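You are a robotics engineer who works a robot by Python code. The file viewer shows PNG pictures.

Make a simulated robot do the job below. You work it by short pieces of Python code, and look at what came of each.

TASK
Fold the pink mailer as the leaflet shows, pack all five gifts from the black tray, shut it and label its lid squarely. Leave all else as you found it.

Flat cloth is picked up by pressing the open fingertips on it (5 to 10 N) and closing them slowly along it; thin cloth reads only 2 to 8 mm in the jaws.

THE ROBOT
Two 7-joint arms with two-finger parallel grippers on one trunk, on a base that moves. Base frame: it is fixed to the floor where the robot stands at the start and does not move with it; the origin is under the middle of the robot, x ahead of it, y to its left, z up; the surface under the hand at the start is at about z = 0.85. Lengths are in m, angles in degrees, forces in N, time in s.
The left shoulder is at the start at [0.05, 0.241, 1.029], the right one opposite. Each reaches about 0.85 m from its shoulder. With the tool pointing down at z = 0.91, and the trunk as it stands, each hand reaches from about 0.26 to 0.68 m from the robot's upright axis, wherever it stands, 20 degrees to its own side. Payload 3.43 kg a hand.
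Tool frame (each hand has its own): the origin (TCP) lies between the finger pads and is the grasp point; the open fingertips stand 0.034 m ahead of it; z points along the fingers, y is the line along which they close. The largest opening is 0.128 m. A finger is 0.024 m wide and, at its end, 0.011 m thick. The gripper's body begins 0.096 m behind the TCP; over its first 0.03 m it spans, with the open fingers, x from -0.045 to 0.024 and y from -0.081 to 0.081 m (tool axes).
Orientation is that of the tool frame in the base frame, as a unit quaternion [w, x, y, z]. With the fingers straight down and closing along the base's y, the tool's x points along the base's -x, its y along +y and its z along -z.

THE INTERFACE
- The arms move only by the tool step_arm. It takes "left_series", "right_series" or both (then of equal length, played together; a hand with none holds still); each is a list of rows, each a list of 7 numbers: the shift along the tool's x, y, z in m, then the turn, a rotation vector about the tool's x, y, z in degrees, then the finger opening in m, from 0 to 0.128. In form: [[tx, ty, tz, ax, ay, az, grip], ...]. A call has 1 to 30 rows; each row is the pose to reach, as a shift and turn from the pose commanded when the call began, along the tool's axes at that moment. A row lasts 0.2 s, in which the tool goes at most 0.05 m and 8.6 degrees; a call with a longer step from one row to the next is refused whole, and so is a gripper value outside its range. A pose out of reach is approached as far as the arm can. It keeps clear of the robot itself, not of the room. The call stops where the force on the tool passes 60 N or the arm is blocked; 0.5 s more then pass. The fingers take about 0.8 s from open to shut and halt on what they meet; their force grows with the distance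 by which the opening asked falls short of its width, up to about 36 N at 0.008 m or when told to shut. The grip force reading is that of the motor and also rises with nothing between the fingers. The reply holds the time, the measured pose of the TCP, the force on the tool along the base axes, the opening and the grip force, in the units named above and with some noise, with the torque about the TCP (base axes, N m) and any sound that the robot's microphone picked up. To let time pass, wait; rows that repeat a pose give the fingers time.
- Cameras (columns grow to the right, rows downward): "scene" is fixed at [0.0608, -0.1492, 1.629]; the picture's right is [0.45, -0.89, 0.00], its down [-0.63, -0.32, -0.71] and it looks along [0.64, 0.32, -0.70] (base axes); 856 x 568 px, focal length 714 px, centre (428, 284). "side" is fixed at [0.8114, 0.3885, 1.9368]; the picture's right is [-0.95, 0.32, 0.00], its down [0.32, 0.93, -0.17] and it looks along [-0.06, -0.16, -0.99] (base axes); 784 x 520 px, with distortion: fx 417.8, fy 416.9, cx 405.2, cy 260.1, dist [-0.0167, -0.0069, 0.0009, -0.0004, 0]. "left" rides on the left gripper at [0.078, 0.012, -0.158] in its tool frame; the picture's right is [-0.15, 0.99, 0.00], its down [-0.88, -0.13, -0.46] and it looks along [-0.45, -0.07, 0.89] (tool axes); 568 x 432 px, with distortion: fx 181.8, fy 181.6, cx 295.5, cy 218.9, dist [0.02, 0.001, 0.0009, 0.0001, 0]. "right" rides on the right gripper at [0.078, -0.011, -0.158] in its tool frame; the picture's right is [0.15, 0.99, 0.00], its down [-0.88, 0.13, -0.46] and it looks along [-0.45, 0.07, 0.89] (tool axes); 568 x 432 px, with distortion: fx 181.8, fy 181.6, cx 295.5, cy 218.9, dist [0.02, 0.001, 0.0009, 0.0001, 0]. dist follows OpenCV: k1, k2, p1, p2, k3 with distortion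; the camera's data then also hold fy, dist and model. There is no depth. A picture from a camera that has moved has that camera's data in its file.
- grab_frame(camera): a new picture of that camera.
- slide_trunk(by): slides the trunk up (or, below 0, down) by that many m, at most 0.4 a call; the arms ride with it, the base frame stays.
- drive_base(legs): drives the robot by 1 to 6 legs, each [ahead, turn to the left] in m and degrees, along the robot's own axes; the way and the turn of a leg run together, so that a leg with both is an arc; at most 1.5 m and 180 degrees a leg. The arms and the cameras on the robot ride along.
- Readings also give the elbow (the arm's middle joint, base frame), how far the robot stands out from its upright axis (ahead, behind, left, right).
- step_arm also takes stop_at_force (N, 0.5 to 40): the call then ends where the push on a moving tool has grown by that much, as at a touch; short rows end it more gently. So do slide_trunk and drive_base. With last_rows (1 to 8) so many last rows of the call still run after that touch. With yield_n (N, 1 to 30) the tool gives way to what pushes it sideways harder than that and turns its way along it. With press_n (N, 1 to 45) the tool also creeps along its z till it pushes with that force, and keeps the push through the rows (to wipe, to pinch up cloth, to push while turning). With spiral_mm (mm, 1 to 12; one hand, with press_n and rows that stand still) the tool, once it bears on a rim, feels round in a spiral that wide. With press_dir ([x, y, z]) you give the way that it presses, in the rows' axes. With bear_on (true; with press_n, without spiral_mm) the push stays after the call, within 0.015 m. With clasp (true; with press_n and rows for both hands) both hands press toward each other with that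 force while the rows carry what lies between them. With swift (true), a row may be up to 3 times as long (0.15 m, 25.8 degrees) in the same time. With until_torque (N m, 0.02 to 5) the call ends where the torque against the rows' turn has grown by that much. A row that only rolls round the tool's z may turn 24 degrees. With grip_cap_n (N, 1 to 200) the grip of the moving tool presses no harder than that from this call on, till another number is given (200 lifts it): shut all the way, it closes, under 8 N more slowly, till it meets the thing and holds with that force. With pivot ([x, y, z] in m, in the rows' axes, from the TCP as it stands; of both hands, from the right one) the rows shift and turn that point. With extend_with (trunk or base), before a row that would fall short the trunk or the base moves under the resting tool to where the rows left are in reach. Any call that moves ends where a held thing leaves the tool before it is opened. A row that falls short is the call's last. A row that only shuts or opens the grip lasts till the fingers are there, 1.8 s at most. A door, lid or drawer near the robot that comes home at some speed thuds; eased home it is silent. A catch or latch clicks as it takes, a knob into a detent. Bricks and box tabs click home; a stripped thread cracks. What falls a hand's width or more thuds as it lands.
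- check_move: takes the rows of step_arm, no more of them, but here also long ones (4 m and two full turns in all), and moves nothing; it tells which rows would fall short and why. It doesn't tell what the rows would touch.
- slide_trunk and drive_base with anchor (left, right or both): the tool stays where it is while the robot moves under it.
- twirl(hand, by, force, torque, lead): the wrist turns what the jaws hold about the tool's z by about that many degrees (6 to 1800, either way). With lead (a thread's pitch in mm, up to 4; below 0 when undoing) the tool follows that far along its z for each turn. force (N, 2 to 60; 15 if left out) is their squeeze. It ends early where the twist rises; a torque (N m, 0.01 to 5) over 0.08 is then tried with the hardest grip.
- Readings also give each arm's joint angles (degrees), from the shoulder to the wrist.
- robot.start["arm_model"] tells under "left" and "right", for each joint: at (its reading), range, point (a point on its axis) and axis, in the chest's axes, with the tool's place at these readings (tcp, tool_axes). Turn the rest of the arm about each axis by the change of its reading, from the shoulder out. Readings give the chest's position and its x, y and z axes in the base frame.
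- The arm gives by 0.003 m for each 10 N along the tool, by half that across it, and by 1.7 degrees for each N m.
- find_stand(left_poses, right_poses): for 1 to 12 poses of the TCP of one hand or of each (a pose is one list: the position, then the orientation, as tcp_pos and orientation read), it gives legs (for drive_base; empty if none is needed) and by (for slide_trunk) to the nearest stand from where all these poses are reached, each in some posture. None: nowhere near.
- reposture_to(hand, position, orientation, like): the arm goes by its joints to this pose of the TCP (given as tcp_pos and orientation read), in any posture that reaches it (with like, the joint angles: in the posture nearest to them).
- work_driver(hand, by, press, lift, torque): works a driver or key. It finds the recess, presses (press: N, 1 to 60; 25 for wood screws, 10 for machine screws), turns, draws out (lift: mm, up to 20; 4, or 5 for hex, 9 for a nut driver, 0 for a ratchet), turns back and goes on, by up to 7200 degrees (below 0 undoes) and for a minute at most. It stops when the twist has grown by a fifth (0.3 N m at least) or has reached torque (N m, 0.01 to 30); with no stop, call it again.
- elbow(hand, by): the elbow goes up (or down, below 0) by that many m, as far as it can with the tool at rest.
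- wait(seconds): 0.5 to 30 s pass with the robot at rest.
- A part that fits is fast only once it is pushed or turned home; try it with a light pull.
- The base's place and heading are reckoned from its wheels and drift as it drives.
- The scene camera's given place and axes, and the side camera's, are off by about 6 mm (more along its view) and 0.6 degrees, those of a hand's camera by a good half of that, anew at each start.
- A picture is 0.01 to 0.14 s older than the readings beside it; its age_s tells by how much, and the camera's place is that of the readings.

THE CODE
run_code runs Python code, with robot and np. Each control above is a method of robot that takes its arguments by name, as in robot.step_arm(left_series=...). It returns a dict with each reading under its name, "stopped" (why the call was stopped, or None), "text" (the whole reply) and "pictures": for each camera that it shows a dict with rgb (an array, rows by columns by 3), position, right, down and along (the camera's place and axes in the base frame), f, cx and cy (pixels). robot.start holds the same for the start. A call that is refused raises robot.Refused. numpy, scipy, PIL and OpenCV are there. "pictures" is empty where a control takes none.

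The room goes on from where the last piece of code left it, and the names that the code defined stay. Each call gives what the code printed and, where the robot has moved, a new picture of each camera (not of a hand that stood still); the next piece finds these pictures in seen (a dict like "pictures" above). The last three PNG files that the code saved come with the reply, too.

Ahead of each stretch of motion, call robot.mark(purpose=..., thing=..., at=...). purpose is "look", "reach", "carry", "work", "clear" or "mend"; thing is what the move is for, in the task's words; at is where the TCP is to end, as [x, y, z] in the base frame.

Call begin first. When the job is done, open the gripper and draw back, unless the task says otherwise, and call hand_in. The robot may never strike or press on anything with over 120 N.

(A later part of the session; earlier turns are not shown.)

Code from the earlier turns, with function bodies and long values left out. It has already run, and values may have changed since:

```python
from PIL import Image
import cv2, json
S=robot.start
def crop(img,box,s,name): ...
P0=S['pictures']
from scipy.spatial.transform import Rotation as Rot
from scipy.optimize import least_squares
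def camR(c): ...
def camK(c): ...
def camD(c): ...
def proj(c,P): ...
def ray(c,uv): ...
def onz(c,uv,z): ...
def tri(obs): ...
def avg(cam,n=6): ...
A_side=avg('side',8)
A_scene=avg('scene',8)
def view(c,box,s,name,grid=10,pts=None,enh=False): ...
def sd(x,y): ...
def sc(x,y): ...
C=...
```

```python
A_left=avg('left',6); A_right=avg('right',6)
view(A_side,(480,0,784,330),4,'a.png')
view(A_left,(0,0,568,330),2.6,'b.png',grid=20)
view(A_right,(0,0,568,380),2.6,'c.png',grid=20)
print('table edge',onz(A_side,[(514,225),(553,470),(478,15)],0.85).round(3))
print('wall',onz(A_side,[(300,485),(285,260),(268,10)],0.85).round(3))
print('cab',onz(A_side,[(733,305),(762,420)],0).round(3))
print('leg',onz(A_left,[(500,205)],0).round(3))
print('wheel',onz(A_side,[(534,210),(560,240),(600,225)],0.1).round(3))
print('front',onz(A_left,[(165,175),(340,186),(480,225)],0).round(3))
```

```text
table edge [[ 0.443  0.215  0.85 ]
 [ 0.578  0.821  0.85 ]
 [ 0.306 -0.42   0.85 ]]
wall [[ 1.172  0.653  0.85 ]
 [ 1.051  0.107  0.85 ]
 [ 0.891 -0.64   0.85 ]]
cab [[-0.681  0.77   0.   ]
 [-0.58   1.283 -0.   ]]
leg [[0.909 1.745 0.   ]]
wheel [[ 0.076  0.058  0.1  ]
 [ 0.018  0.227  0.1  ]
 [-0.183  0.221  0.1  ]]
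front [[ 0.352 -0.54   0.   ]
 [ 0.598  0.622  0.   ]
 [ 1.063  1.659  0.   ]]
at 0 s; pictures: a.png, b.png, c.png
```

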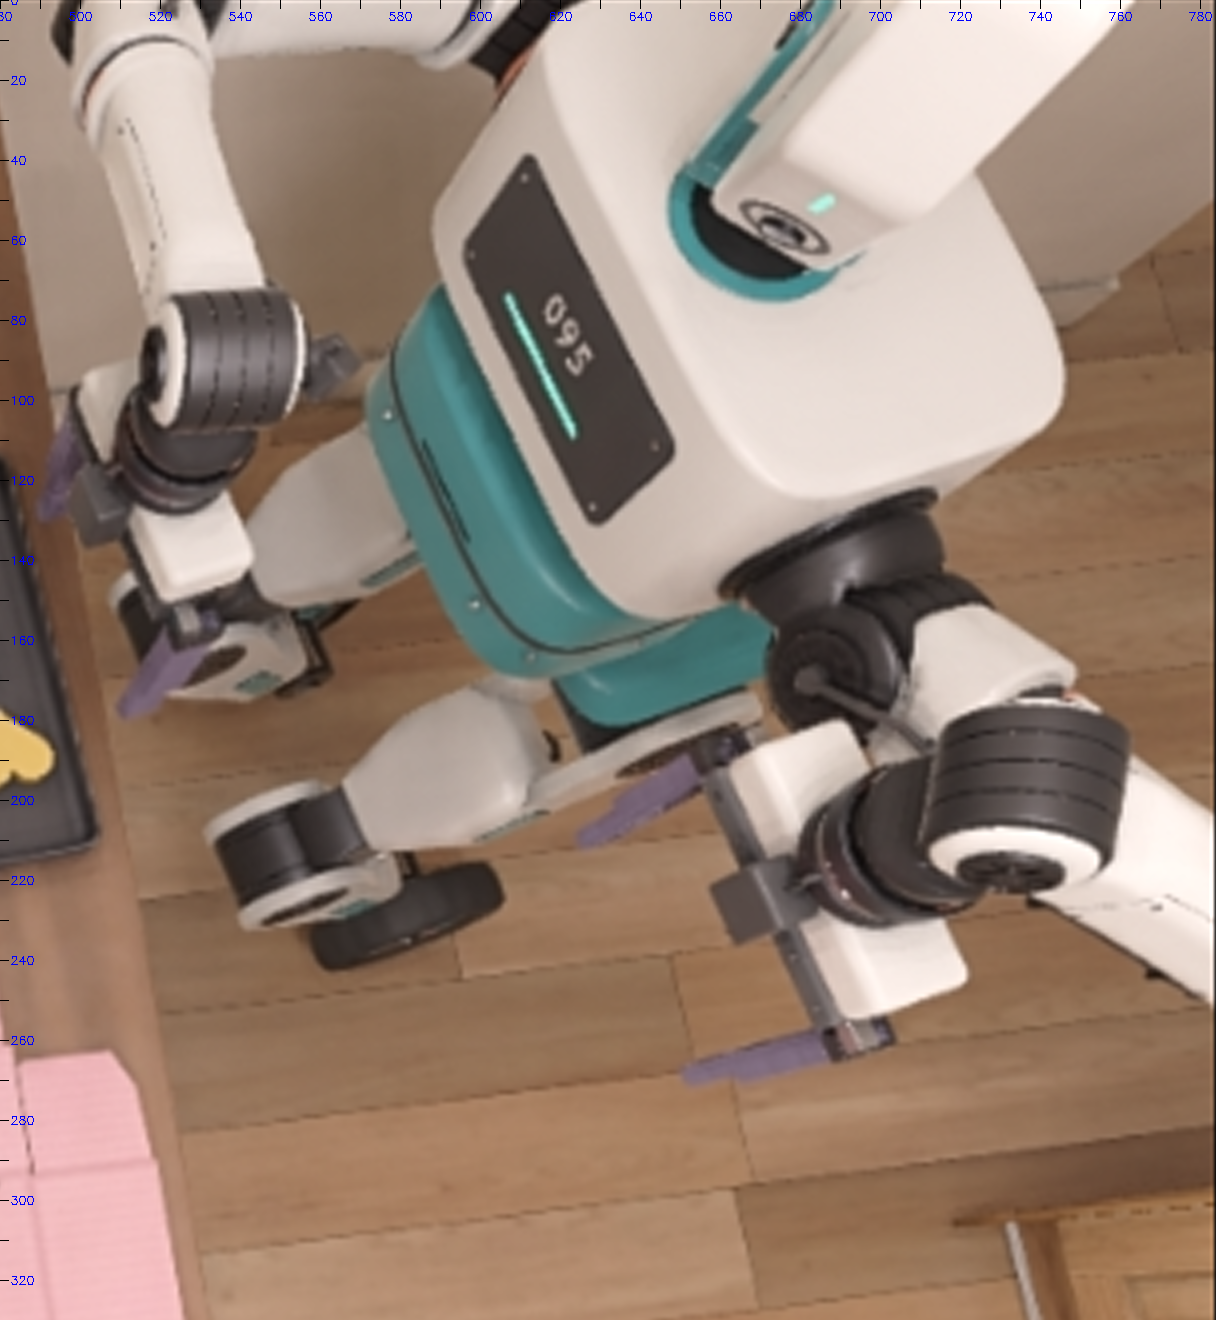

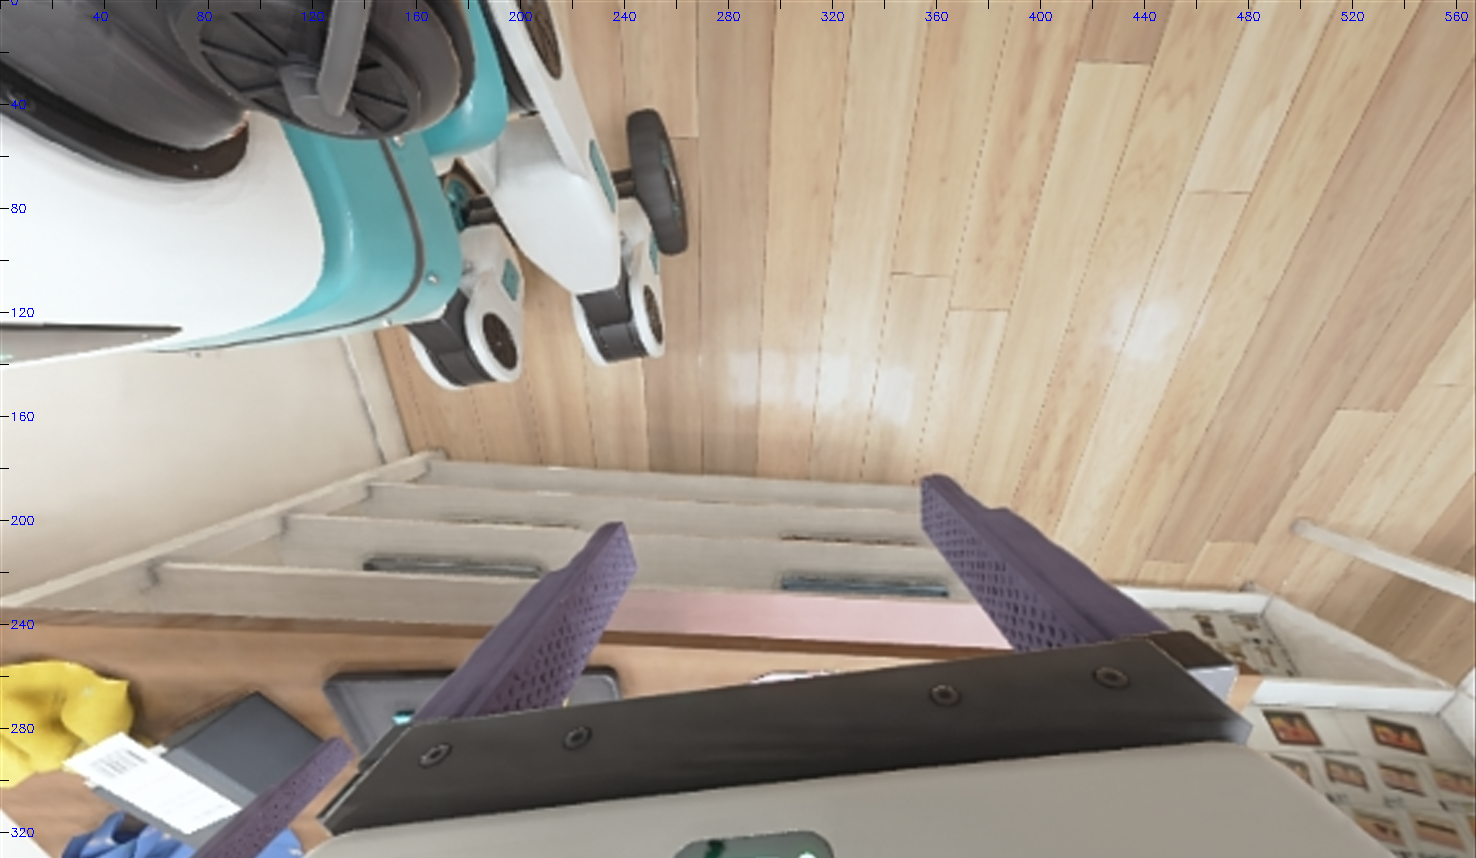

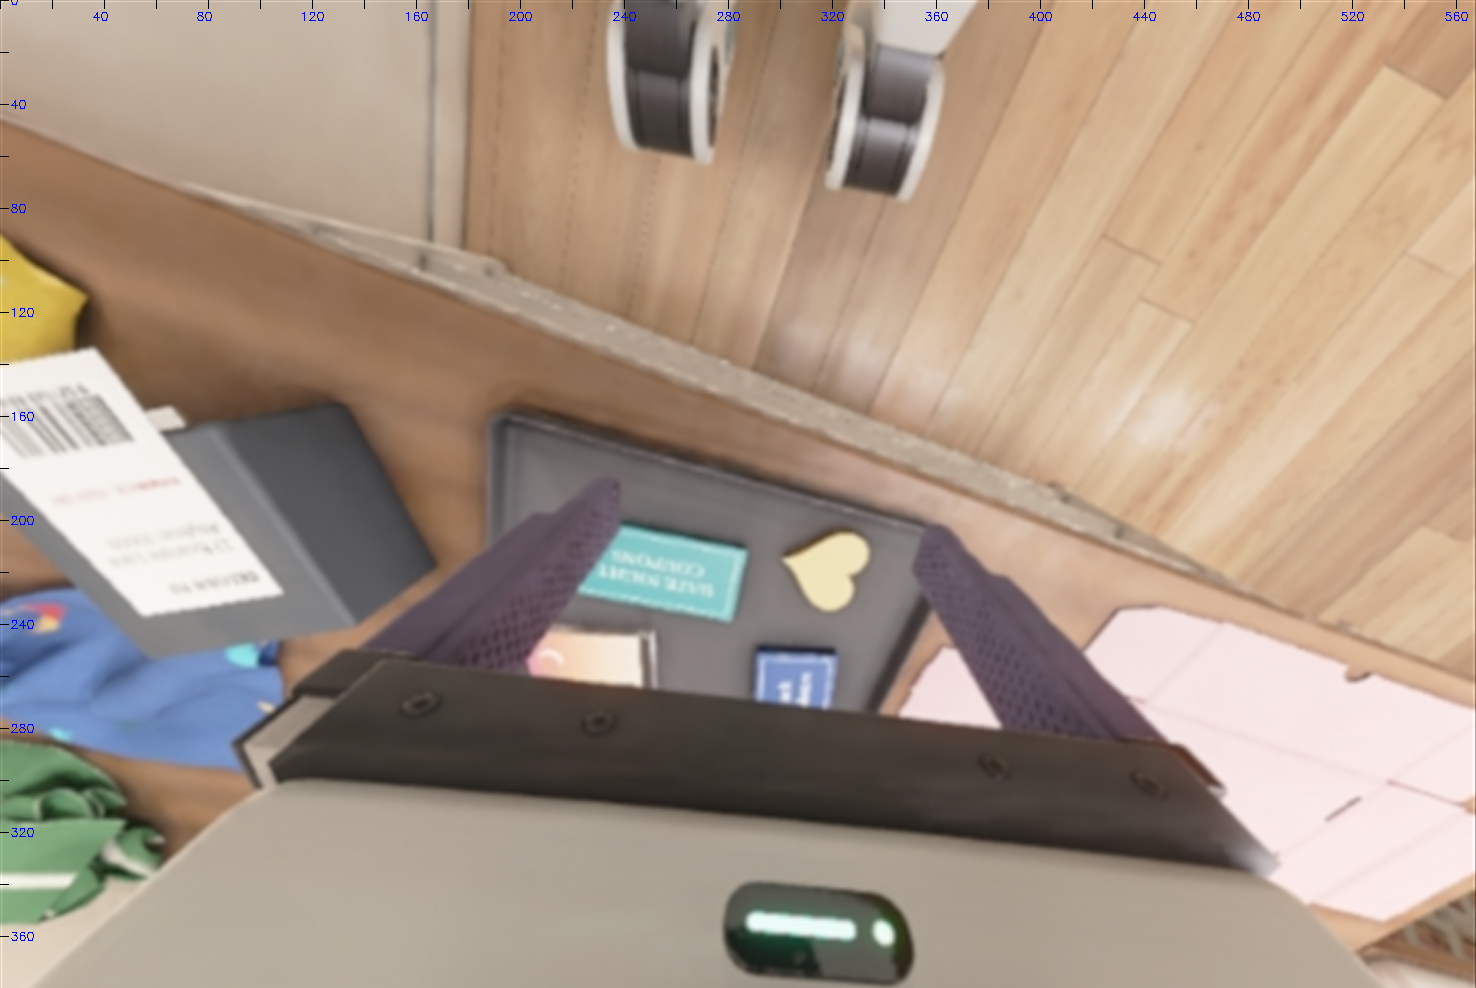

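```python
def tile(names,out,cols=None):
    ims=[Image.open(n) for n in names]; cols=cols or len(ims)
    rows=[ims[i:i+cols] for i in range(0,len(ims),cols)]
    W=max(sum(i.width for i in r) for r in rows); H=sum(max(i.height for i in r) for r in rows)
    o=Image.new('RGB',(W,H)); y=0
    for r in rows:
        x=0
        for i in r: o.paste(i,(x,y)); x+=i.width
        y+=max(i.height for i in r)
    o.save(out)
view(A_scene,(355,370,415,460),7,'t1.jpg'); view(A_scene,(475,410,535,500),7,'t2.jpg'); view(A_scene,(0,350,130,440),5,'t3.jpg')
view(A_left,(190,175,260,260),8,'t4.jpg'); view(A_left,(340,170,420,255),8,'t5.jpg')
tile(['t1.jpg','t2.jpg','t3.jpg','t4.jpg','t5.jpg'],'a.png',3)
print(tri([(A_right,(335,76)),(A_left,(238,139)),(A_side,(535,219))]))
print(robot.find_stand.__doc__)
print([m for m in dir(robot) if not m.startswith('_')])
```

```text
(array([0.20142963, 0.13353322, 0.39495532]), [np.float64(0.002212978975905044), np.float64(0.011847735074602257), np.float64(0.012100465657427326)])
None
['Refused', 'start']
at 0 s; pictures: a.png
```

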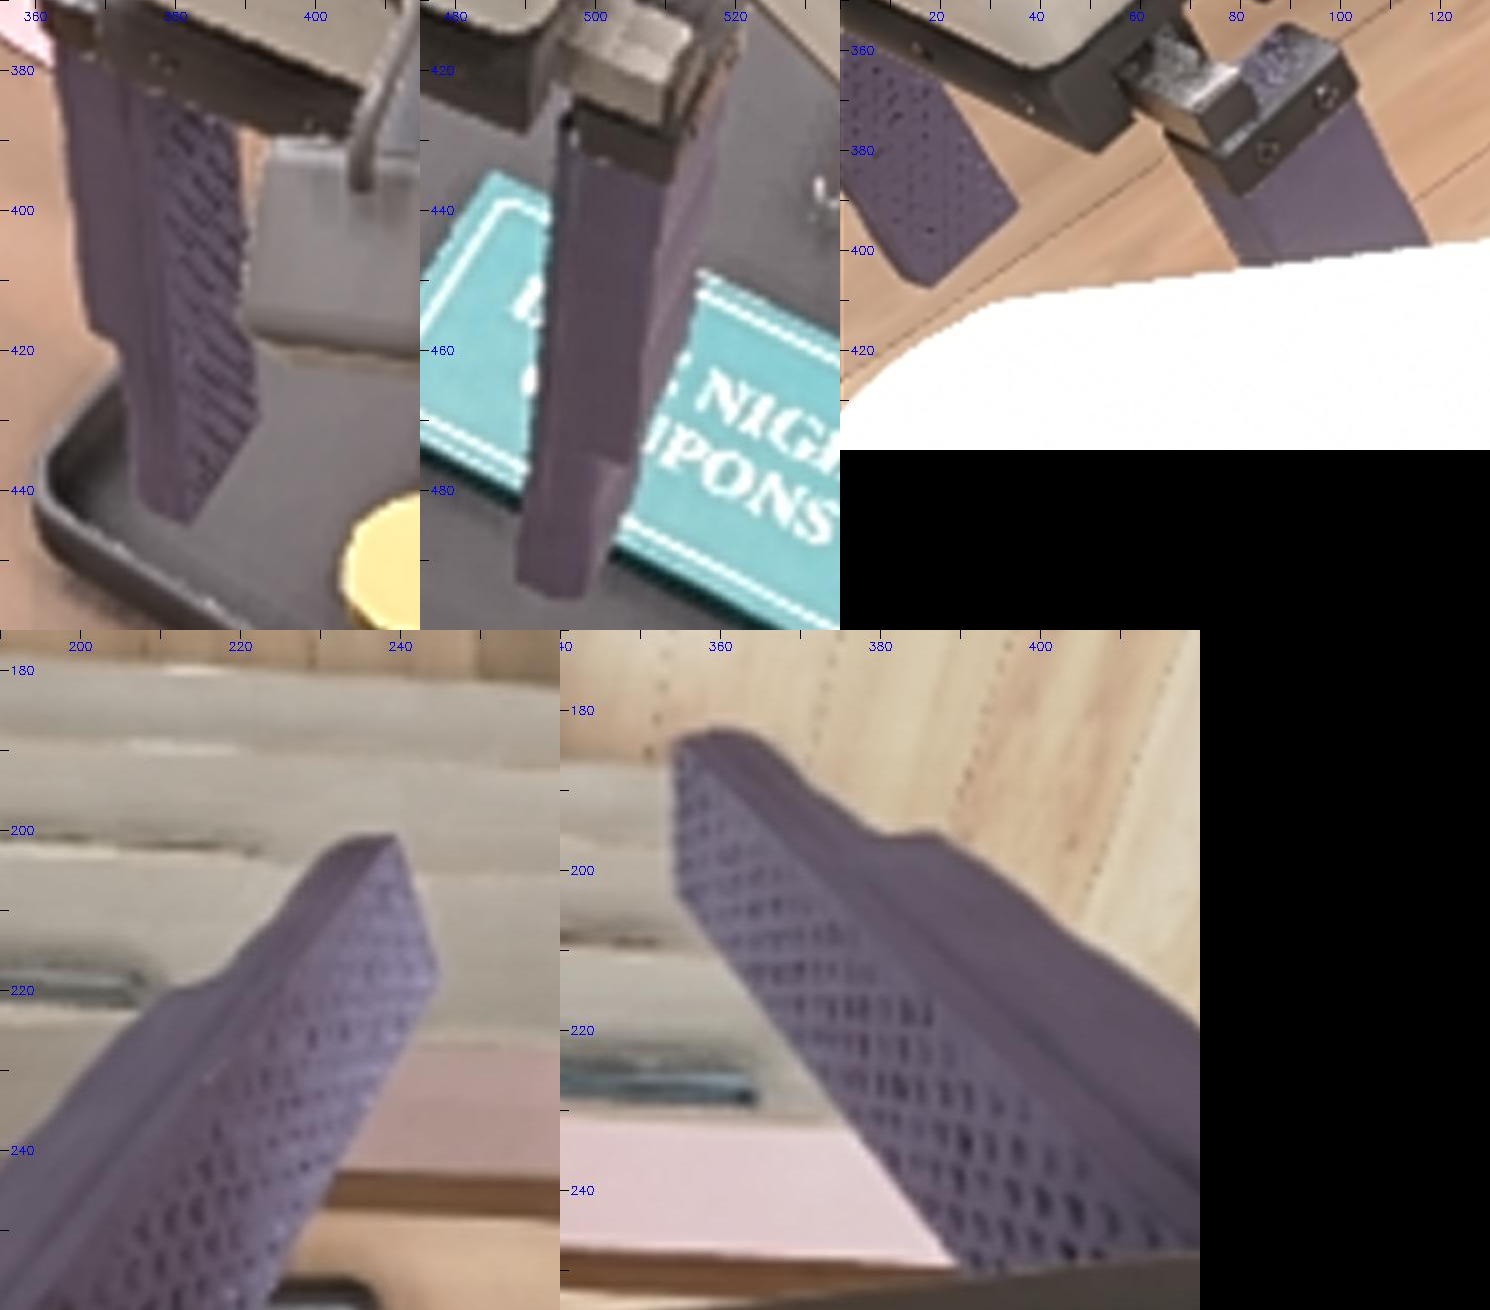

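```python
r=robot.grab_frame(camera='right'); print(r.keys()); print(r['text'])
print(np.array([robot.grab_frame(camera='right')['pictures']['right']['position'] for i in range(6)]))
AM=S['arm_model']
def fk(h,q,links=False):
    m=AM[h]; R=np.eye(3); t=np.zeros(3); pts=[]; axs=[]
    for i in range(7):
        p=np.array(m['point'][i]); a=np.array(m['axis'][i]); a=a/np.linalg.norm(a)
        pts.append(R@p+t); axs.append(R@a)
        Ri=Rot.from_rotvec(a*np.radians(q[i]-m['at'][i])).as_matrix()
        t=R@(p-Ri@p)+t; R=R@Ri
    P=R@np.array(m['tcp'])+t; T=R@Rot.from_matrix(np.array(m['tool_axes']).T).as_matrix()
    return (P,T,np.array(pts),np.array(axs)) if links else (P,T)
def ik(h,P,T,q0,it=60,margin=3):
    q=np.array(q0,float); rg=np.array(AM[h]['range']); lo=rg[:,0]+margin; hi=rg[:,1]-margin; mid=rg.mean(1); sp=(rg[:,1]-rg[:,0])/2
    for k in range(it):
        p,R,pts,axs=fk(h,q,True)
        e=np.r_[P-p,0.3*Rot.from_matrix(T@R.T).as_rotvec()]
        J=np.vstack([np.cross(axs,p-pts).T,0.3*axs.T])
        Jp=J.T@np.linalg.inv(J@J.T+1e-4*np.eye(6))
        g=-((q-mid)/sp)**5*0.15
        dq=Jp@e+(np.eye(7)-Jp@J)@g*(k<it-8)
        dq=np.degrees(dq); dq*=min(1,15/max(1e-9,abs(dq).max()))
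        q=np.clip(q+dq,lo,hi)
    p,R=fk(h,q)
    return q,np.linalg.norm(P-p),np.degrees(np.linalg.norm(Rot.from_matrix(T@R.T).as_rotvec()))
for h in ('left','right'):
    print(fk(h,[0]*7,True)[2].round(3),fk(h,[0]*7)[0].round(3),fk(h,[0]*7)[1].round(2))
```

```text
dict_keys(['stopped', 'text', 'taken', 'pictures'])
taken
[[0.3614 0.0269 1.1419]
 [0.3614 0.0269 1.1419]
 [0.3614 0.0269 1.1419]
 [0.3614 0.0269 1.1419]
 [0.3614 0.0269 1.1419]
 [0.3614 0.0269 1.1419]]
[[ 0.05   0.177  0.   ]
 [ 0.05   0.241  0.   ]
 [ 0.05   0.241 -0.093]
 [ 0.07   0.241 -0.31 ]
 [ 0.05   0.241 -0.406]
 [ 0.05   0.241 -0.61 ]
 [ 0.05   0.241 -0.665]] [ 0.05   0.241 -0.846] [[-1. -0.  0.]
 [-0.  1.  0.]
 [-0.  0. -1.]]
[[ 0.05  -0.177  0.   ]
 [ 0.05  -0.241  0.   ]
 [ 0.05  -0.241 -0.093]
 [ 0.07  -0.241 -0.31 ]
 [ 0.05  -0.241 -0.406]
 [ 0.05  -0.241 -0.61 ]
 [ 0.05  -0.241 -0.665]] [ 0.05  -0.241 -0.846] [[-1. -0.  0.]
 [-0.  1. -0.]
 [-0. -0. -1.]]
at 0 s; pictures: none, as the robot has not moved
```

```python
def q2R(q): return Rot.from_quat([q[1],q[2],q[3],q[0]]).as_matrix()
def R2q(R):
    x=Rot.from_matrix(R).as_quat(); return [float(x[3]),float(x[0]),float(x[1]),float(x[2])]
def pose(r,h): return np.array(r[h+'_tcp_pos'],float),q2R(r[h+'_orientation'])
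def padpts(w): return {(sx,sy):np.array([sx*0.012,sy*w/2,0.034]) for sx in(1,-1) for sy in(1,-1)}
def padworld(r,h):
    p,R=pose(r,h); return {k:p+R@v for k,v in padpts(r[h+'_width']).items()}
pw=padworld(S,'right'); pl=padworld(S,'left')
for nm,c in (('scene',A_scene),('side',A_side),('right',A_right),('left',A_left)):
    print(nm,'R',{k:proj(c,v)[0].round(1).tolist() for k,v in pw.items()},'\n   L',{k:proj(c,v)[0].round(1).tolist() for k,v in pl.items()})
view(A_right,(410,215,568,365),5,'t1.jpg'); view(A_right,(215,175,375,260),5,'t2.jpg')
view(A_side,(480,105,540,190),7,'t3.jpg'); view(A_side,(615,185,700,280),7,'t4.jpg')
tile(['t1.jpg','t2.jpg','t3.jpg','t4.jpg'],'a.png',2)
```

```text
scene R {(1, 1): [374.2, 442.7], (1, -1): [480.3, 489.8], (-1, 1): [384.8, 426.3], (-1, -1): [489.4, 471.7]} 
   L {(1, 1): [4.4, 404.2], (1, -1): [100.1, 454.4], (-1, 1): [23.9, 386.9], (-1, -1): [118.6, 435.0]}
side R {(1, 1): [513.8, 171.8], (1, -1): [495.2, 126.9], (-1, 1): [504.9, 174.8], (-1, -1): [486.4, 129.7]} 
   L {(1, 1): [653.4, 261.1], (1, -1): [629.4, 207.8], (-1, 1): [643.5, 264.6], (-1, -1): [619.7, 211.1]}
right R {(1, 1): [353.6, 200.8], (1, -1): [239.1, 184.8], (-1, 1): [347.8, 219.4], (-1, -1): [239.0, 205.0]} 
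   L {(1, 1): [4842.1, -815.9], (1, -1): [2671.2, -708.7], (-1, 1): [2868.7, -235.9], (-1, -1): [1667.4, -218.1]}
left R {(1, 1): [186.0, 276.8], (1, -1): [126.8, 284.3], (-1, 1): [190.7, 285.1], (-1, -1): [133.1, 292.3]} 
   L {(1, 1): [352.4, 186.0], (1, -1): [237.2, 202.4], (-1, 1): [352.5, 206.3], (-1, -1): [243.1, 221.1]}
at 0 s; pictures: a.png
```

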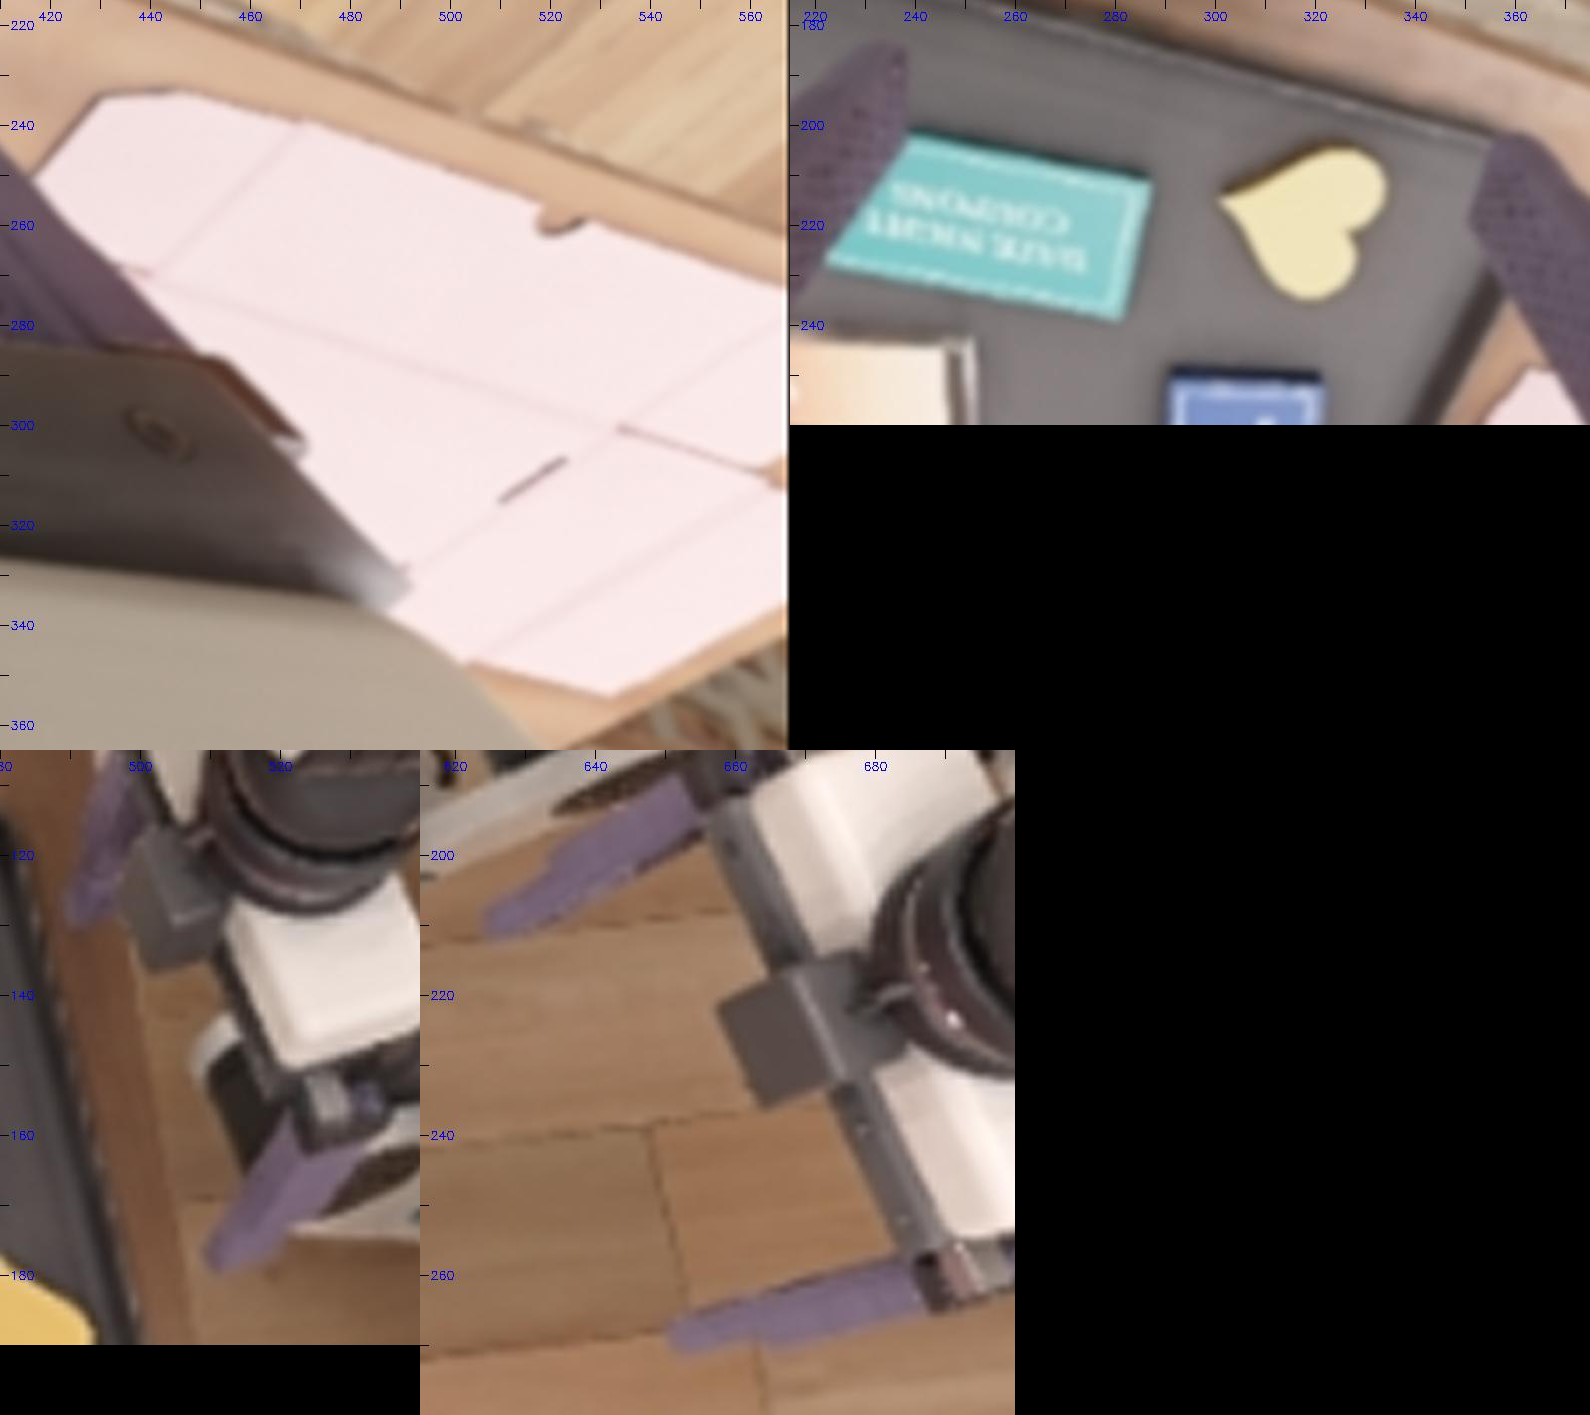

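```python
DEL={k:np.zeros(6) for k in ('scene','side','left','right')}
EP={0:np.zeros(3)}   # per stance: odometry frame -> room frame (x,y,yaw)
def Rz(a): return Rot.from_euler('z',a).as_matrix()
def orth(c):
    U,_,V=np.linalg.svd(camR(c)); return U@V
def corr(c,name,D=None,ep=None):
    d=(D or DEL)[name]; R=orth(c); pos=c['position']+R.T@d[:3]; R2=Rot.from_rotvec(d[3:]).as_matrix()@R
    if ep is not None: pos=Rz(ep[2])@pos+[ep[0],ep[1],0]; R2=R2@Rz(ep[2]).T
    o=dict(c); o.update(position=pos,right=R2[0],down=R2[1],along=R2[2]); return o
OBS=[]  # (camname, cam, epoch, pointname or fixed xyz, uv, sigma)
for k,(a,b) in C.items():
    OBS+= [('side',A_side,0,'b0_'+k,a,0.4),('scene',A_scene,0,'b0_'+k,b,0.4)]
for k,uv in dict(earFRa=(430.3,234.0),slotLF=(516.6,311.0),baseFL=(533.3,300.3),baseFR=(440.5,269.8),innerLB=(532.3,354.3),frontTR=(472.5,239.3)).items():
    OBS.append(('right',A_right,0,'b0_'+k,uv,0.7))
for k,uv in {(1,1):(381.8,444.8),(-1,1):(392.2,428.8),(1,-1):(488.8,493.3)}.items(): OBS.append(('scene',A_scene,0,pw[k],uv,0.8))
for k,uv in {(1,1):(18.5,407.8),(-1,1):(35.8,391.2)}.items(): pass
for k,uv in {(-1,1):(509.2,176.5),(-1,-1):(490.0,130.5)}.items(): OBS.append(('side',A_side,0,pw[k],uv,1.0))
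for k,uv in {(-1,1):(649.8,267.2),(-1,-1):(624.6,211.8)}.items(): OBS.append(('side',A_side,0,pl[k],uv,1.0))
for k,uv in {(1,1):(355.5,201.8),(-1,1):(350.8,220.0),(1,-1):(238.0,183.7),(-1,-1):(238.3,202.8)}.items(): OBS.append(('right',A_right,0,pw[k],uv,1.0))
for k,uv in {(1,1):(353.7,183.5),(-1,1):(354.4,203.2),(1,-1):(239.4,200.5),(-1,-1):(245.0,218.2)}.items(): OBS.append(('left',A_left,0,pl[k],uv,1.0))
PTS={}; ZT=[0.852]
def BA(zprior=(0.852,0.004),verbose=True):
    names=sorted({o[3] for o in OBS if isinstance(o[3],str)}); cams=list(DEL); eps=[e for e in EP if e!=0]
    for n in names:
        if n not in PTS:
            ob=[(corr(o[1],o[0],None,EP[o[2]] if o[0] in('left','right') else None),o[4]) for o in OBS if isinstance(o[3],str) and o[3]==n]
            PTS[n]=onz(*ob[0],ZT[0])[0] if n[0]=='b' else tri(ob)[0]
    x0=np.r_[np.concatenate([DEL[c] for c in cams]),np.concatenate([EP[e] for e in eps]) if eps else [],ZT[0],np.concatenate([PTS[n] for n in names])]
    def un(x):
        D={c:x[6*i:6*i+6] for i,c in enumerate(cams)}; k=24; E={0:np.zeros(3)}
        for e in eps: E[e]=x[k:k+3]; k+=3
        z=x[k]; k+=1; return D,E,z,{n:x[k+3*i:k+3*i+3] for i,n in enumerate(names)}
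    groups={}
    for o in OBS: groups.setdefault((o[0],id(o[1]),o[2]),[]).append(o)
    def f(x,rep=False):
        D,E,z,Pn=un(x); out=[]
        for (cn,_,e),os_ in groups.items():
            c=corr(os_[0][1],cn,D,E[e] if cn in('left','right') else None)
            X=np.array([Pn[o[3]] if isinstance(o[3],str) else Rz(E[e][2])@o[3]+[E[e][0],E[e][1],0] for o in os_])
            d=proj(c,X)-np.array([o[4] for o in os_]); out.append((d/np.array([o[5] for o in os_])[:,None]).ravel())
            if rep: print(cn,e,len(os_),'rms px',np.sqrt((d**2).mean()).round(2),'max',abs(d).max().round(2),os_[int(abs(d).max(1).argmax())][3])
        for c in cams:
            s=1 if c in('scene','side') else 0.55
            out.append(D[c]/(s*np.array([.004,.004,.008,.007,.007,.007])))
        for e in eps: out.append(E[e]/[.03,.03,.04])
        out.append([(z-zprior[0])/zprior[1]]); out.append([(Pn[n][2]-z)/0.0004 for n in names if n[0]=='b'])
        return np.concatenate(out)
    s=least_squares(f,x0,x_scale=0.01,loss='soft_l1',f_scale=2.5); D,E,z,Pn=un(s.x)
    DEL.update(D); EP.update(E); ZT[0]=z; PTS.update(Pn)
    if verbose:
        f(s.x,True); print('z',z,'EP',{e:(v*[1e3,1e3,57.3]).round(2) for e,v in E.items()})
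        for c in cams: print(c,(D[c][:3]*1e3).round(1),np.degrees(D[c][3:]).round(2))
BA()
def boxframe(pre,P=None):
    P=P or PTS; g=lambda k:P[pre+k]
    O=(g('baseFL')+g('baseFR')+g('baseBL')+g('baseBR'))/4
    b=g('baseFL')+g('baseBL')-g('baseFR')-g('baseBR'); return O,np.arctan2(b[1],b[0])-np.pi/2
O0,Y0=boxframe('b0_'); print(O0,np.degrees(Y0))
for k in C: print(k,(Rz(-Y0)@(PTS['b0_'+k]-O0)*1e3).round(1))
cs=corr(A_side,'side'); print('edge',((onz(cs,[(514,225),(553,470),(478,15)],0.85)-O0)@Rz(Y0)).round(3),'wall',((onz(cs,[(300,485),(285,260)],0.85)-O0)@Rz(Y0)).round(3))
print('left edge',((onz(cs,[(440,487),(550,473)],0.85)-O0)@Rz(Y0)).round(3),'tray',((onz(cs,[(378,236),(504,212)],0.87)-O0)@Rz(Y0)).round(3),'leaflet',((onz(cs,[(361,243),(290,252)],0.85)-O0)@Rz(Y0)).round(3))
print('robot',((np.array([0,0,0.85])-O0)@Rz(Y0)).round(3))
```

```text
side 0 27 rms px 0.25 max 1.05 [0.27282808 0.29187413 1.0432    ]
scene 0 26 rms px 0.29 max 1.01 [ 0.42712812 -0.02547387  0.9495    ]
right 0 10 rms px 0.67 max 1.74 [ 0.45112808 -0.02542587  0.9495    ]
left 0 4 rms px 0.39 max 0.65 [0.27257188 0.41997387 1.0432    ]
z 0.8509607319501025 EP {0: array([0., 0., 0.])}
scene [-0.4 -0.3 -6.4] [-0.28  0.59 -0.1 ]
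side [-0.2  0.   9.6] [-0.28  0.39  0.1 ]
left [-1.7  2.5 -0.9] [ 0.09  0.07 -0.04]
right [-0.9 -0.3  5.6] [0.11 0.02 0.02]
[0.68569609 0.45635881 0.85095437] -11.875035001604932
baseFL [-80.7 121.   -0. ]
baseBL [ 80.7 120.1   0. ]
baseFR [ -80.8 -120.4    0. ]
baseBR [  80.8 -120.8    0. ]
slotLF [-41.9 117.2  -0. ]
slotLB [ 41.8 117.   -0. ]
slotRF [-4.140e+01 -1.162e+02  1.000e-01]
slotRB [  42.1 -115.8   -0. ]
innerLF [-73.9 293.8   0. ]
innerLB [ 73.2 294.    0. ]
outerLF [-8.030e+01  2.068e+02 -1.000e-01]
outerLB [8.100e+01 2.066e+02 1.000e-01]
outerRF [-8.070e+01 -2.066e+02 -1.000e-01]
frontTL [-161.7  119.8   -0. ]
frontTR [-1.617e+02 -1.196e+02  1.000e-01]
earFRa [-1.436e+02 -1.946e+02  1.000e-01]
earFLa [-144.5  195.     0. ]
earBLa [1.441e+02 1.949e+02 1.000e-01]
wingLtip [283.2 186.2   0. ]
wingRtip [ 283.9 -185.2    0. ]
lidL [316.5 113.1  -0. ]
lidR [ 3.165e+02 -1.121e+02 -1.000e-01]
lidhR [ 163.5 -112.2   -0. ]
edge [[-0.178 -0.293 -0.001]
 [-0.172  0.321 -0.001]
 [-0.181 -0.939 -0.001]] wall [[ 0.438  0.282 -0.001]
 [ 0.434 -0.272 -0.001]]
left edge [[ 0.104  0.326 -0.001]
 [-0.163  0.327 -0.001]] tray [[ 0.184 -0.302  0.019]
 [-0.152 -0.326  0.019]] leaflet [[ 0.231 -0.293 -0.001]
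 [ 0.42  -0.292 -0.001]]
robot [-0.577 -0.588 -0.001]
at 0 s; pictures: none, as the robot has not moved
```

```python
cl=corr(A_left,'left')
print('display',tri([(cl,(70,126)),(cs,(629,131))]),'\nbolt',tri([(cl,(166,107)),(cs,(612.5,164))]))
def unit(v): v=np.array(v,float); return v/np.linalg.norm(v)
def TT(z,x):
    z=unit(z); x=np.array(x,float); x=unit(x-z*(x@z)); return np.c_[x,np.cross(z,x),z]
def TY(z,y):
    z=unit(z); y=np.array(y,float); y=unit(y-z*(y@z)); return np.c_[np.cross(y,z),y,z]
sn=lambda d:np.sin(np.radians(d)); cn=lambda d:np.cos(np.radians(d))
def dirn(f=0,l=0):  # tool axis leaning forward by f and to the left by l degrees from straight down
    return unit([np.tan(np.radians(f)),np.tan(np.radians(l)),-1])
def reach(h,tip,T,A,zs,B=0,q0=None,off=(0,0,0.034)):
    P=np.array([tip[0]+A,tip[1]-B,0.85+tip[2]-zs])-T@np.array(off)
    best=None
    for q in ([q0] if q0 is not None else [AM[h]['at'],[40,50,-20*(1 if h=='right' else -1),80,0,60,0]]):
        s=ik(h,P,T,q)
        if best is None or s[1]+s[2]*.005<best[1]+best[2]*.005-1e-3: best=s
    el=fk(h,best[0],True)[2][3]
    return f"err {best[1]*1e3:4.0f}mm {best[2]:3.0f}d q {np.round(best[0]).astype(int)} elbow z {el[2]+zs:.2f}"
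K=[('hold v','left',(0,0.05,0),TT(dirn(),(-1,0,0))),
('hold tilt','left',(-0.015,0.05,0),TT(dirn(28,-0),(-1,0,0))),
('hold tiltL','left',(0,0.05,0),TT(dirn(10,-25),(-1,0,0))),
('front0','right',(-0.174,-0.06,-0.03),TT(dirn(0,15),(-1,0,0))),
('front1','right',(-0.06,-0.06,0.06),TT(dirn(0,15),(-1,0,0))),
('tuck20','right',(0.33,-0.085,0),TT(dirn(20,0),(-1,0,0))),
('tuck30','right',(0.33,-0.085,0),TT(dirn(30,0),(-1,0,0))),
('earF','right',(-0.1,-0.18,0.035),TT(dirn(0,45),(-1,0,0))),
('earB','right',(0.1,-0.18,0.035),TT(dirn(0,45),(-1,0,0))),
('flap','right',(0,-0.27,0),TT(dirn(0,0),(-1,0,0))),
('roll','right',(0,-0.06,0.12),TT(dirn(0,10),(-1,0,0))),
]
for A,zs in ((0.41,1.03),(0.41,1.13),(0.41,1.2)):
    print(A,zs)
    for n,h,t,T in K: print('  ',n,reach(h,t,T,A,zs))
```

```text
display (array([0.14753864, 0.10054574, 0.98837301]), [np.float64(0.0018613796447657736), np.float64(0.0018613796447657588)]) 
bolt (array([0.11951787, 0.12789951, 0.82949663]), [np.float64(0.0008757523017478829), np.float64(0.0008757523017478921)])
0.41 1.03
   hold v err    0mm   0d q [ 108   22  -94  101  -73   89 -102] elbow z 1.12
   hold tilt err    7mm   2d q [  83   20  -72  130   67 -112  100] elbow z 1.00
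   hold tiltL err    0mm   0d q [ -48  142   55  122  -65   43 -110] elbow z 1.19
   front0 err   22mm   4d q [ 92  39 -77 141  98 -82 107] elbow z 1.04
   front1 err    0mm   0d q [110  39 -85 118 -65  83 -99] elbow z 1.12
   tuck20 err   10mm   1d q [  97  -12  -90    5  -94   77 -163] elbow z 1.07
   tuck30 err    0mm   0d q [  98    6  -96   45 -100   69 -138] elbow z 1.07
   earF err    0mm   0d q [  65   89  -55  130  -49   69 -143] elbow z 1.03
   earB err    0mm   0d q [  74   53  -57   84  -63   86 -149] elbow z 0.98
   flap err    0mm   0d q [ 109   59  -96  113  -77   96 -127] elbow z 1.08
   roll err    0mm   0d q [ 120   29  -90   97  -59   91 -110] elbow z 1.17
0.41 1.13
   hold v err    0mm   0d q [ 93  23 -95 104 -88  86 -99] elbow z 1.14
   hold tilt err   25mm   6d q [   5  -20  -35  130  -37 -112    9] elbow z 0.84
   hold tiltL err    0mm   0d q [  66   44  -71  122 -106   74 -103] elbow z 1.04
   front0 err   23mm   4d q [ 65  39 -81 141  70 -87 102] elbow z 1.03
   front1 err    0mm   0d q [ 96  40 -88 124 -81  77 -96] elbow z 1.16
   tuck20 err   42mm   6d q [  87  -15  -90    5  -96   68 -165] elbow z 1.12
   tuck30 err    0mm   0d q [  89    6  -99   45 -106   60 -134] elbow z 1.12
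   earF err    0mm   0d q [  53   89  -65  130  -58   56 -154] elbow z 1.12
   earB err    0mm   0d q [  59   52  -52   84  -69   80 -156] elbow z 1.03
   flap err    0mm   0d q [  92   61  -94  115  -90   87 -126] elbow z 1.13
   roll err    0mm   0d q [ 107   32  -91  106  -71   84 -106] elbow z 1.21
0.41 1.2
   hold v err    0mm   0d q [  82   22  -95  102  -99   83 -100] elbow z 1.16
   hold tilt err    0mm   0d q [   2  -10  -38  126  -24 -108   24] elbow z 0.90
   hold tiltL err    0mm   0d q [  55   43  -71  119 -116   70 -108] elbow z 1.07
   front0 err    0mm   0d q [  66   41  -98  140 -123   74  -79] elbow z 1.10
   front1 err    0mm   0d q [ 85  40 -91 124 -94  74 -96] elbow z 1.18
   tuck20 err   14mm   0d q [  80  -12  -92    5  -97   61 -161] elbow z 1.15
   tuck30 err    0mm   0d q [  82    4 -100   39 -108   54 -135] elbow z 1.15
   earF err    0mm   0d q [  40   85  -64  125  -64   49 -161] elbow z 1.17
   earB err    0mm   0d q [  50   49  -50   80  -73   77 -163] elbow z 1.07
   flap err    0mm   0d q [  81   60  -94  113  -99   81 -126] elbow z 1.17
   roll err    0mm   0d q [  98   33  -92  109  -81   80 -104] elbow z 1.24
at 0 s; pictures: none, as the robot has not moved
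```

```python
def simlegs(p,legs):
    x,y,h=p
    for s,t in legs:
        t=np.radians(t)
        if abs(t)<1e-6: x+=s*np.cos(h); y+=s*np.sin(h)
        else: x+=s/t*(np.sin(h+t)-np.sin(h)); y-=s/t*(np.cos(h+t)-np.cos(h))
        h+=t
    return np.array([x,y,h])
goal=O0+Rz(Y0)@[-0.495,-0.015,0]
mk=lambda v:[[0.0,v[0]],[v[1],0.0],[0.10,np.degrees(Y0)+0.1-v[0]]]
s=least_squares(lambda v:(simlegs([-0.0007,0.0039,np.radians(-0.1)],mk(v))[:2]-goal[:2])*[100,100],[70,0.5]); legs=[[float(a),float(b)] for a,b in mk(s.x)]
print(goal,legs)
LAST={}
def show(r,hands=('left','right')):
    global LAST; LAST=r
    print('t',r.get('clock'),'stopped:',r['stopped'])
    for h in hands:
        print(' ',h,r[h+'_tcp_pos'],'F',r[h+'_force'],'M',r[h+'_torque'],'w',r[h+'_width'],r[h+'_finger_force'],'q',r[h+'_joint angles'])
    known=('clock','left_','right_','trunk travel','robot x','stands out','chest ')
    for l in r['text'].split('\n'):
        if not l.startswith(known): print('  >',l)
robot.mark(purpose='reach',thing='pink mailer',at=[0.60,0.36,1.06])
r=robot.slide_trunk(by=0.08); show(r)
r=robot.drive_base(legs=legs); print(r['text']); LAST=r
```

```text
[0.19820304 0.54353984 0.85095437] [[0.0, 76.1355536574573], [0.5065586461968884, 0.0], [0.1, -87.91058865906223]]
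t 1.6 stopped: None
  left [0.2607, 0.3567, 1.156] F [-0.1, 0.3, 0.3] M [0.03, 0.02, -0.03] w 0.1281 0.0 q [13.0, 119.4, 28.4, 112.4, -43.6, 111.9, -143.7]
  right [0.4388, 0.037, 1.0621] F [-0.5, -0.2, -0.4] M [0.03, 0.03, 0.0] w 0.1281 0.1 q [107.5, 1.8, -77.0, 72.4, -76.7, 107.7, -105.3]
clock: 11.5
left_tcp_pos: [0.5383, 0.8386, 1.1574]
left_orientation: [0.0, 0.089, 0.996, 0.0]
left_force: [0.5, 1.6, -0.1]
left_torque: [-0.03, -0.01, -0.02]
left_width: 0.1281
left_finger_force: 0.1
left_joint angles: [13.0, 119.5, 28.5, 112.3, -43.5, 112.0, -143.7]
left_elbow: [0.3377, 1.0259, 1.2663]
right_tcp_pos: [0.6573, 0.4932, 1.0631]
right_orientation: [0.0, 0.09, 0.996, 0.0]
right_force: [0.8, 0.5, 0.2]
right_torque: [0.02, 0.01, -0.03]
right_width: 0.1281
right_finger_force: 0.1
right_joint angles: [107.5, 1.9, -77.0, 72.4, -76.7, 107.7, -105.3]
right_elbow: [0.5143, 0.2442, 1.2045]
trunk travel left (down, up): [-0.277, 0.124]
robot x, y, heading: [0.2223, 0.5335, -10.3]
stands out: [0.484, 0.28, 0.58, 0.296]
chest position: [0.218, 0.5347, 1.1051]
chest axes: [[0.984, -0.1781, 0.0001], [0.1781, 0.984, -0.0001], [0.0, 0.0002, 1.0]]
at 11 s; pictures: scene, right, left, side
```

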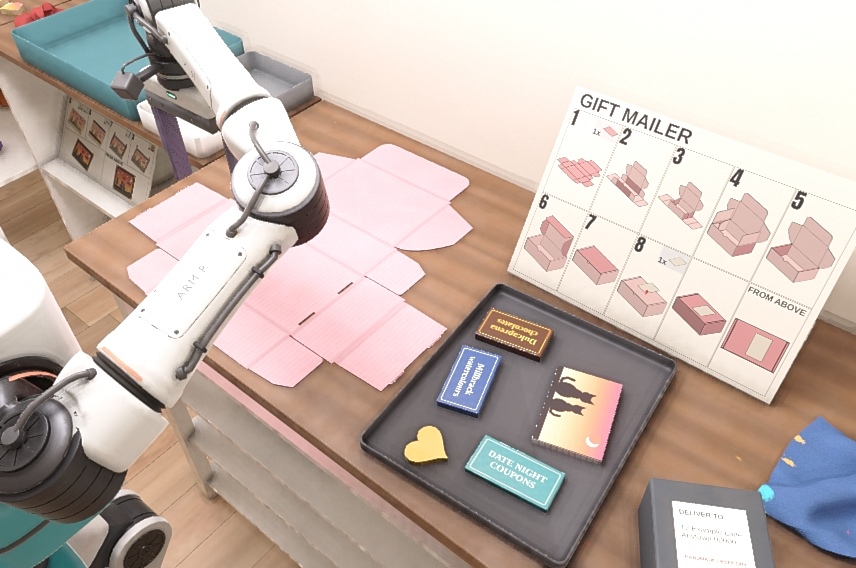

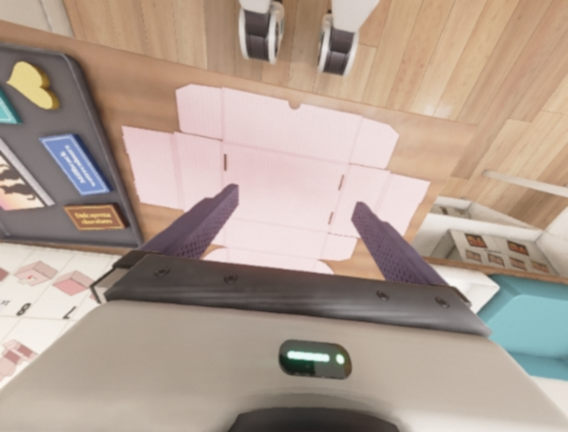

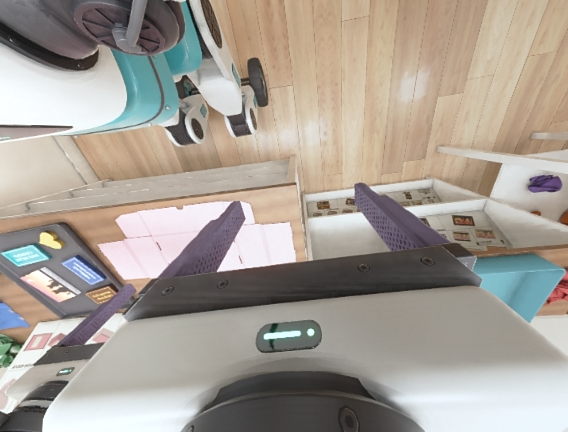

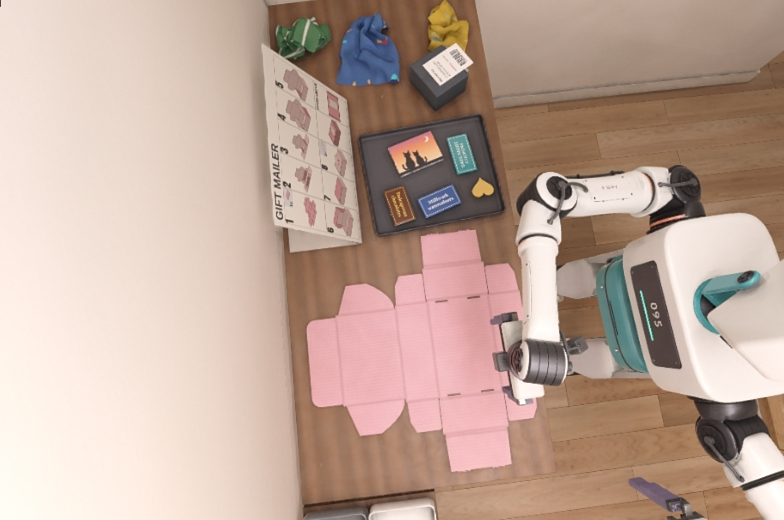

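```python
R1=r
B_side=avg('side',4); B_scene=avg('scene',6); B_left=avg('left',6); B_right=avg('right',6)
view(B_right,(110,70,440,280),4.5,'a.png',enh=2.5)
view(B_left,(85,190,305,290),6.5,'b.png',enh=2.5)
pw1=padworld(R1,'right'); pl1=padworld(R1,'left')
cs=corr(B_side,'side'); cc=corr(B_scene,'scene')
view(B_side,(480,300,540,415),7,'t1.jpg',pts=[proj(cs,v) for v in pw1.values()]); view(B_side,(620,465,700,520),7,'t2.jpg',pts=[proj(cs,v) for v in pl1.values()])
view(B_scene,(160,140,260,210),7,'t3.jpg',pts=[proj(cc,v) for v in pw1.values()])
tile(['t1.jpg','t2.jpg','t3.jpg'],'c.png')
```

```text
at 11 s; pictures: a.png, b.png, c.png
```

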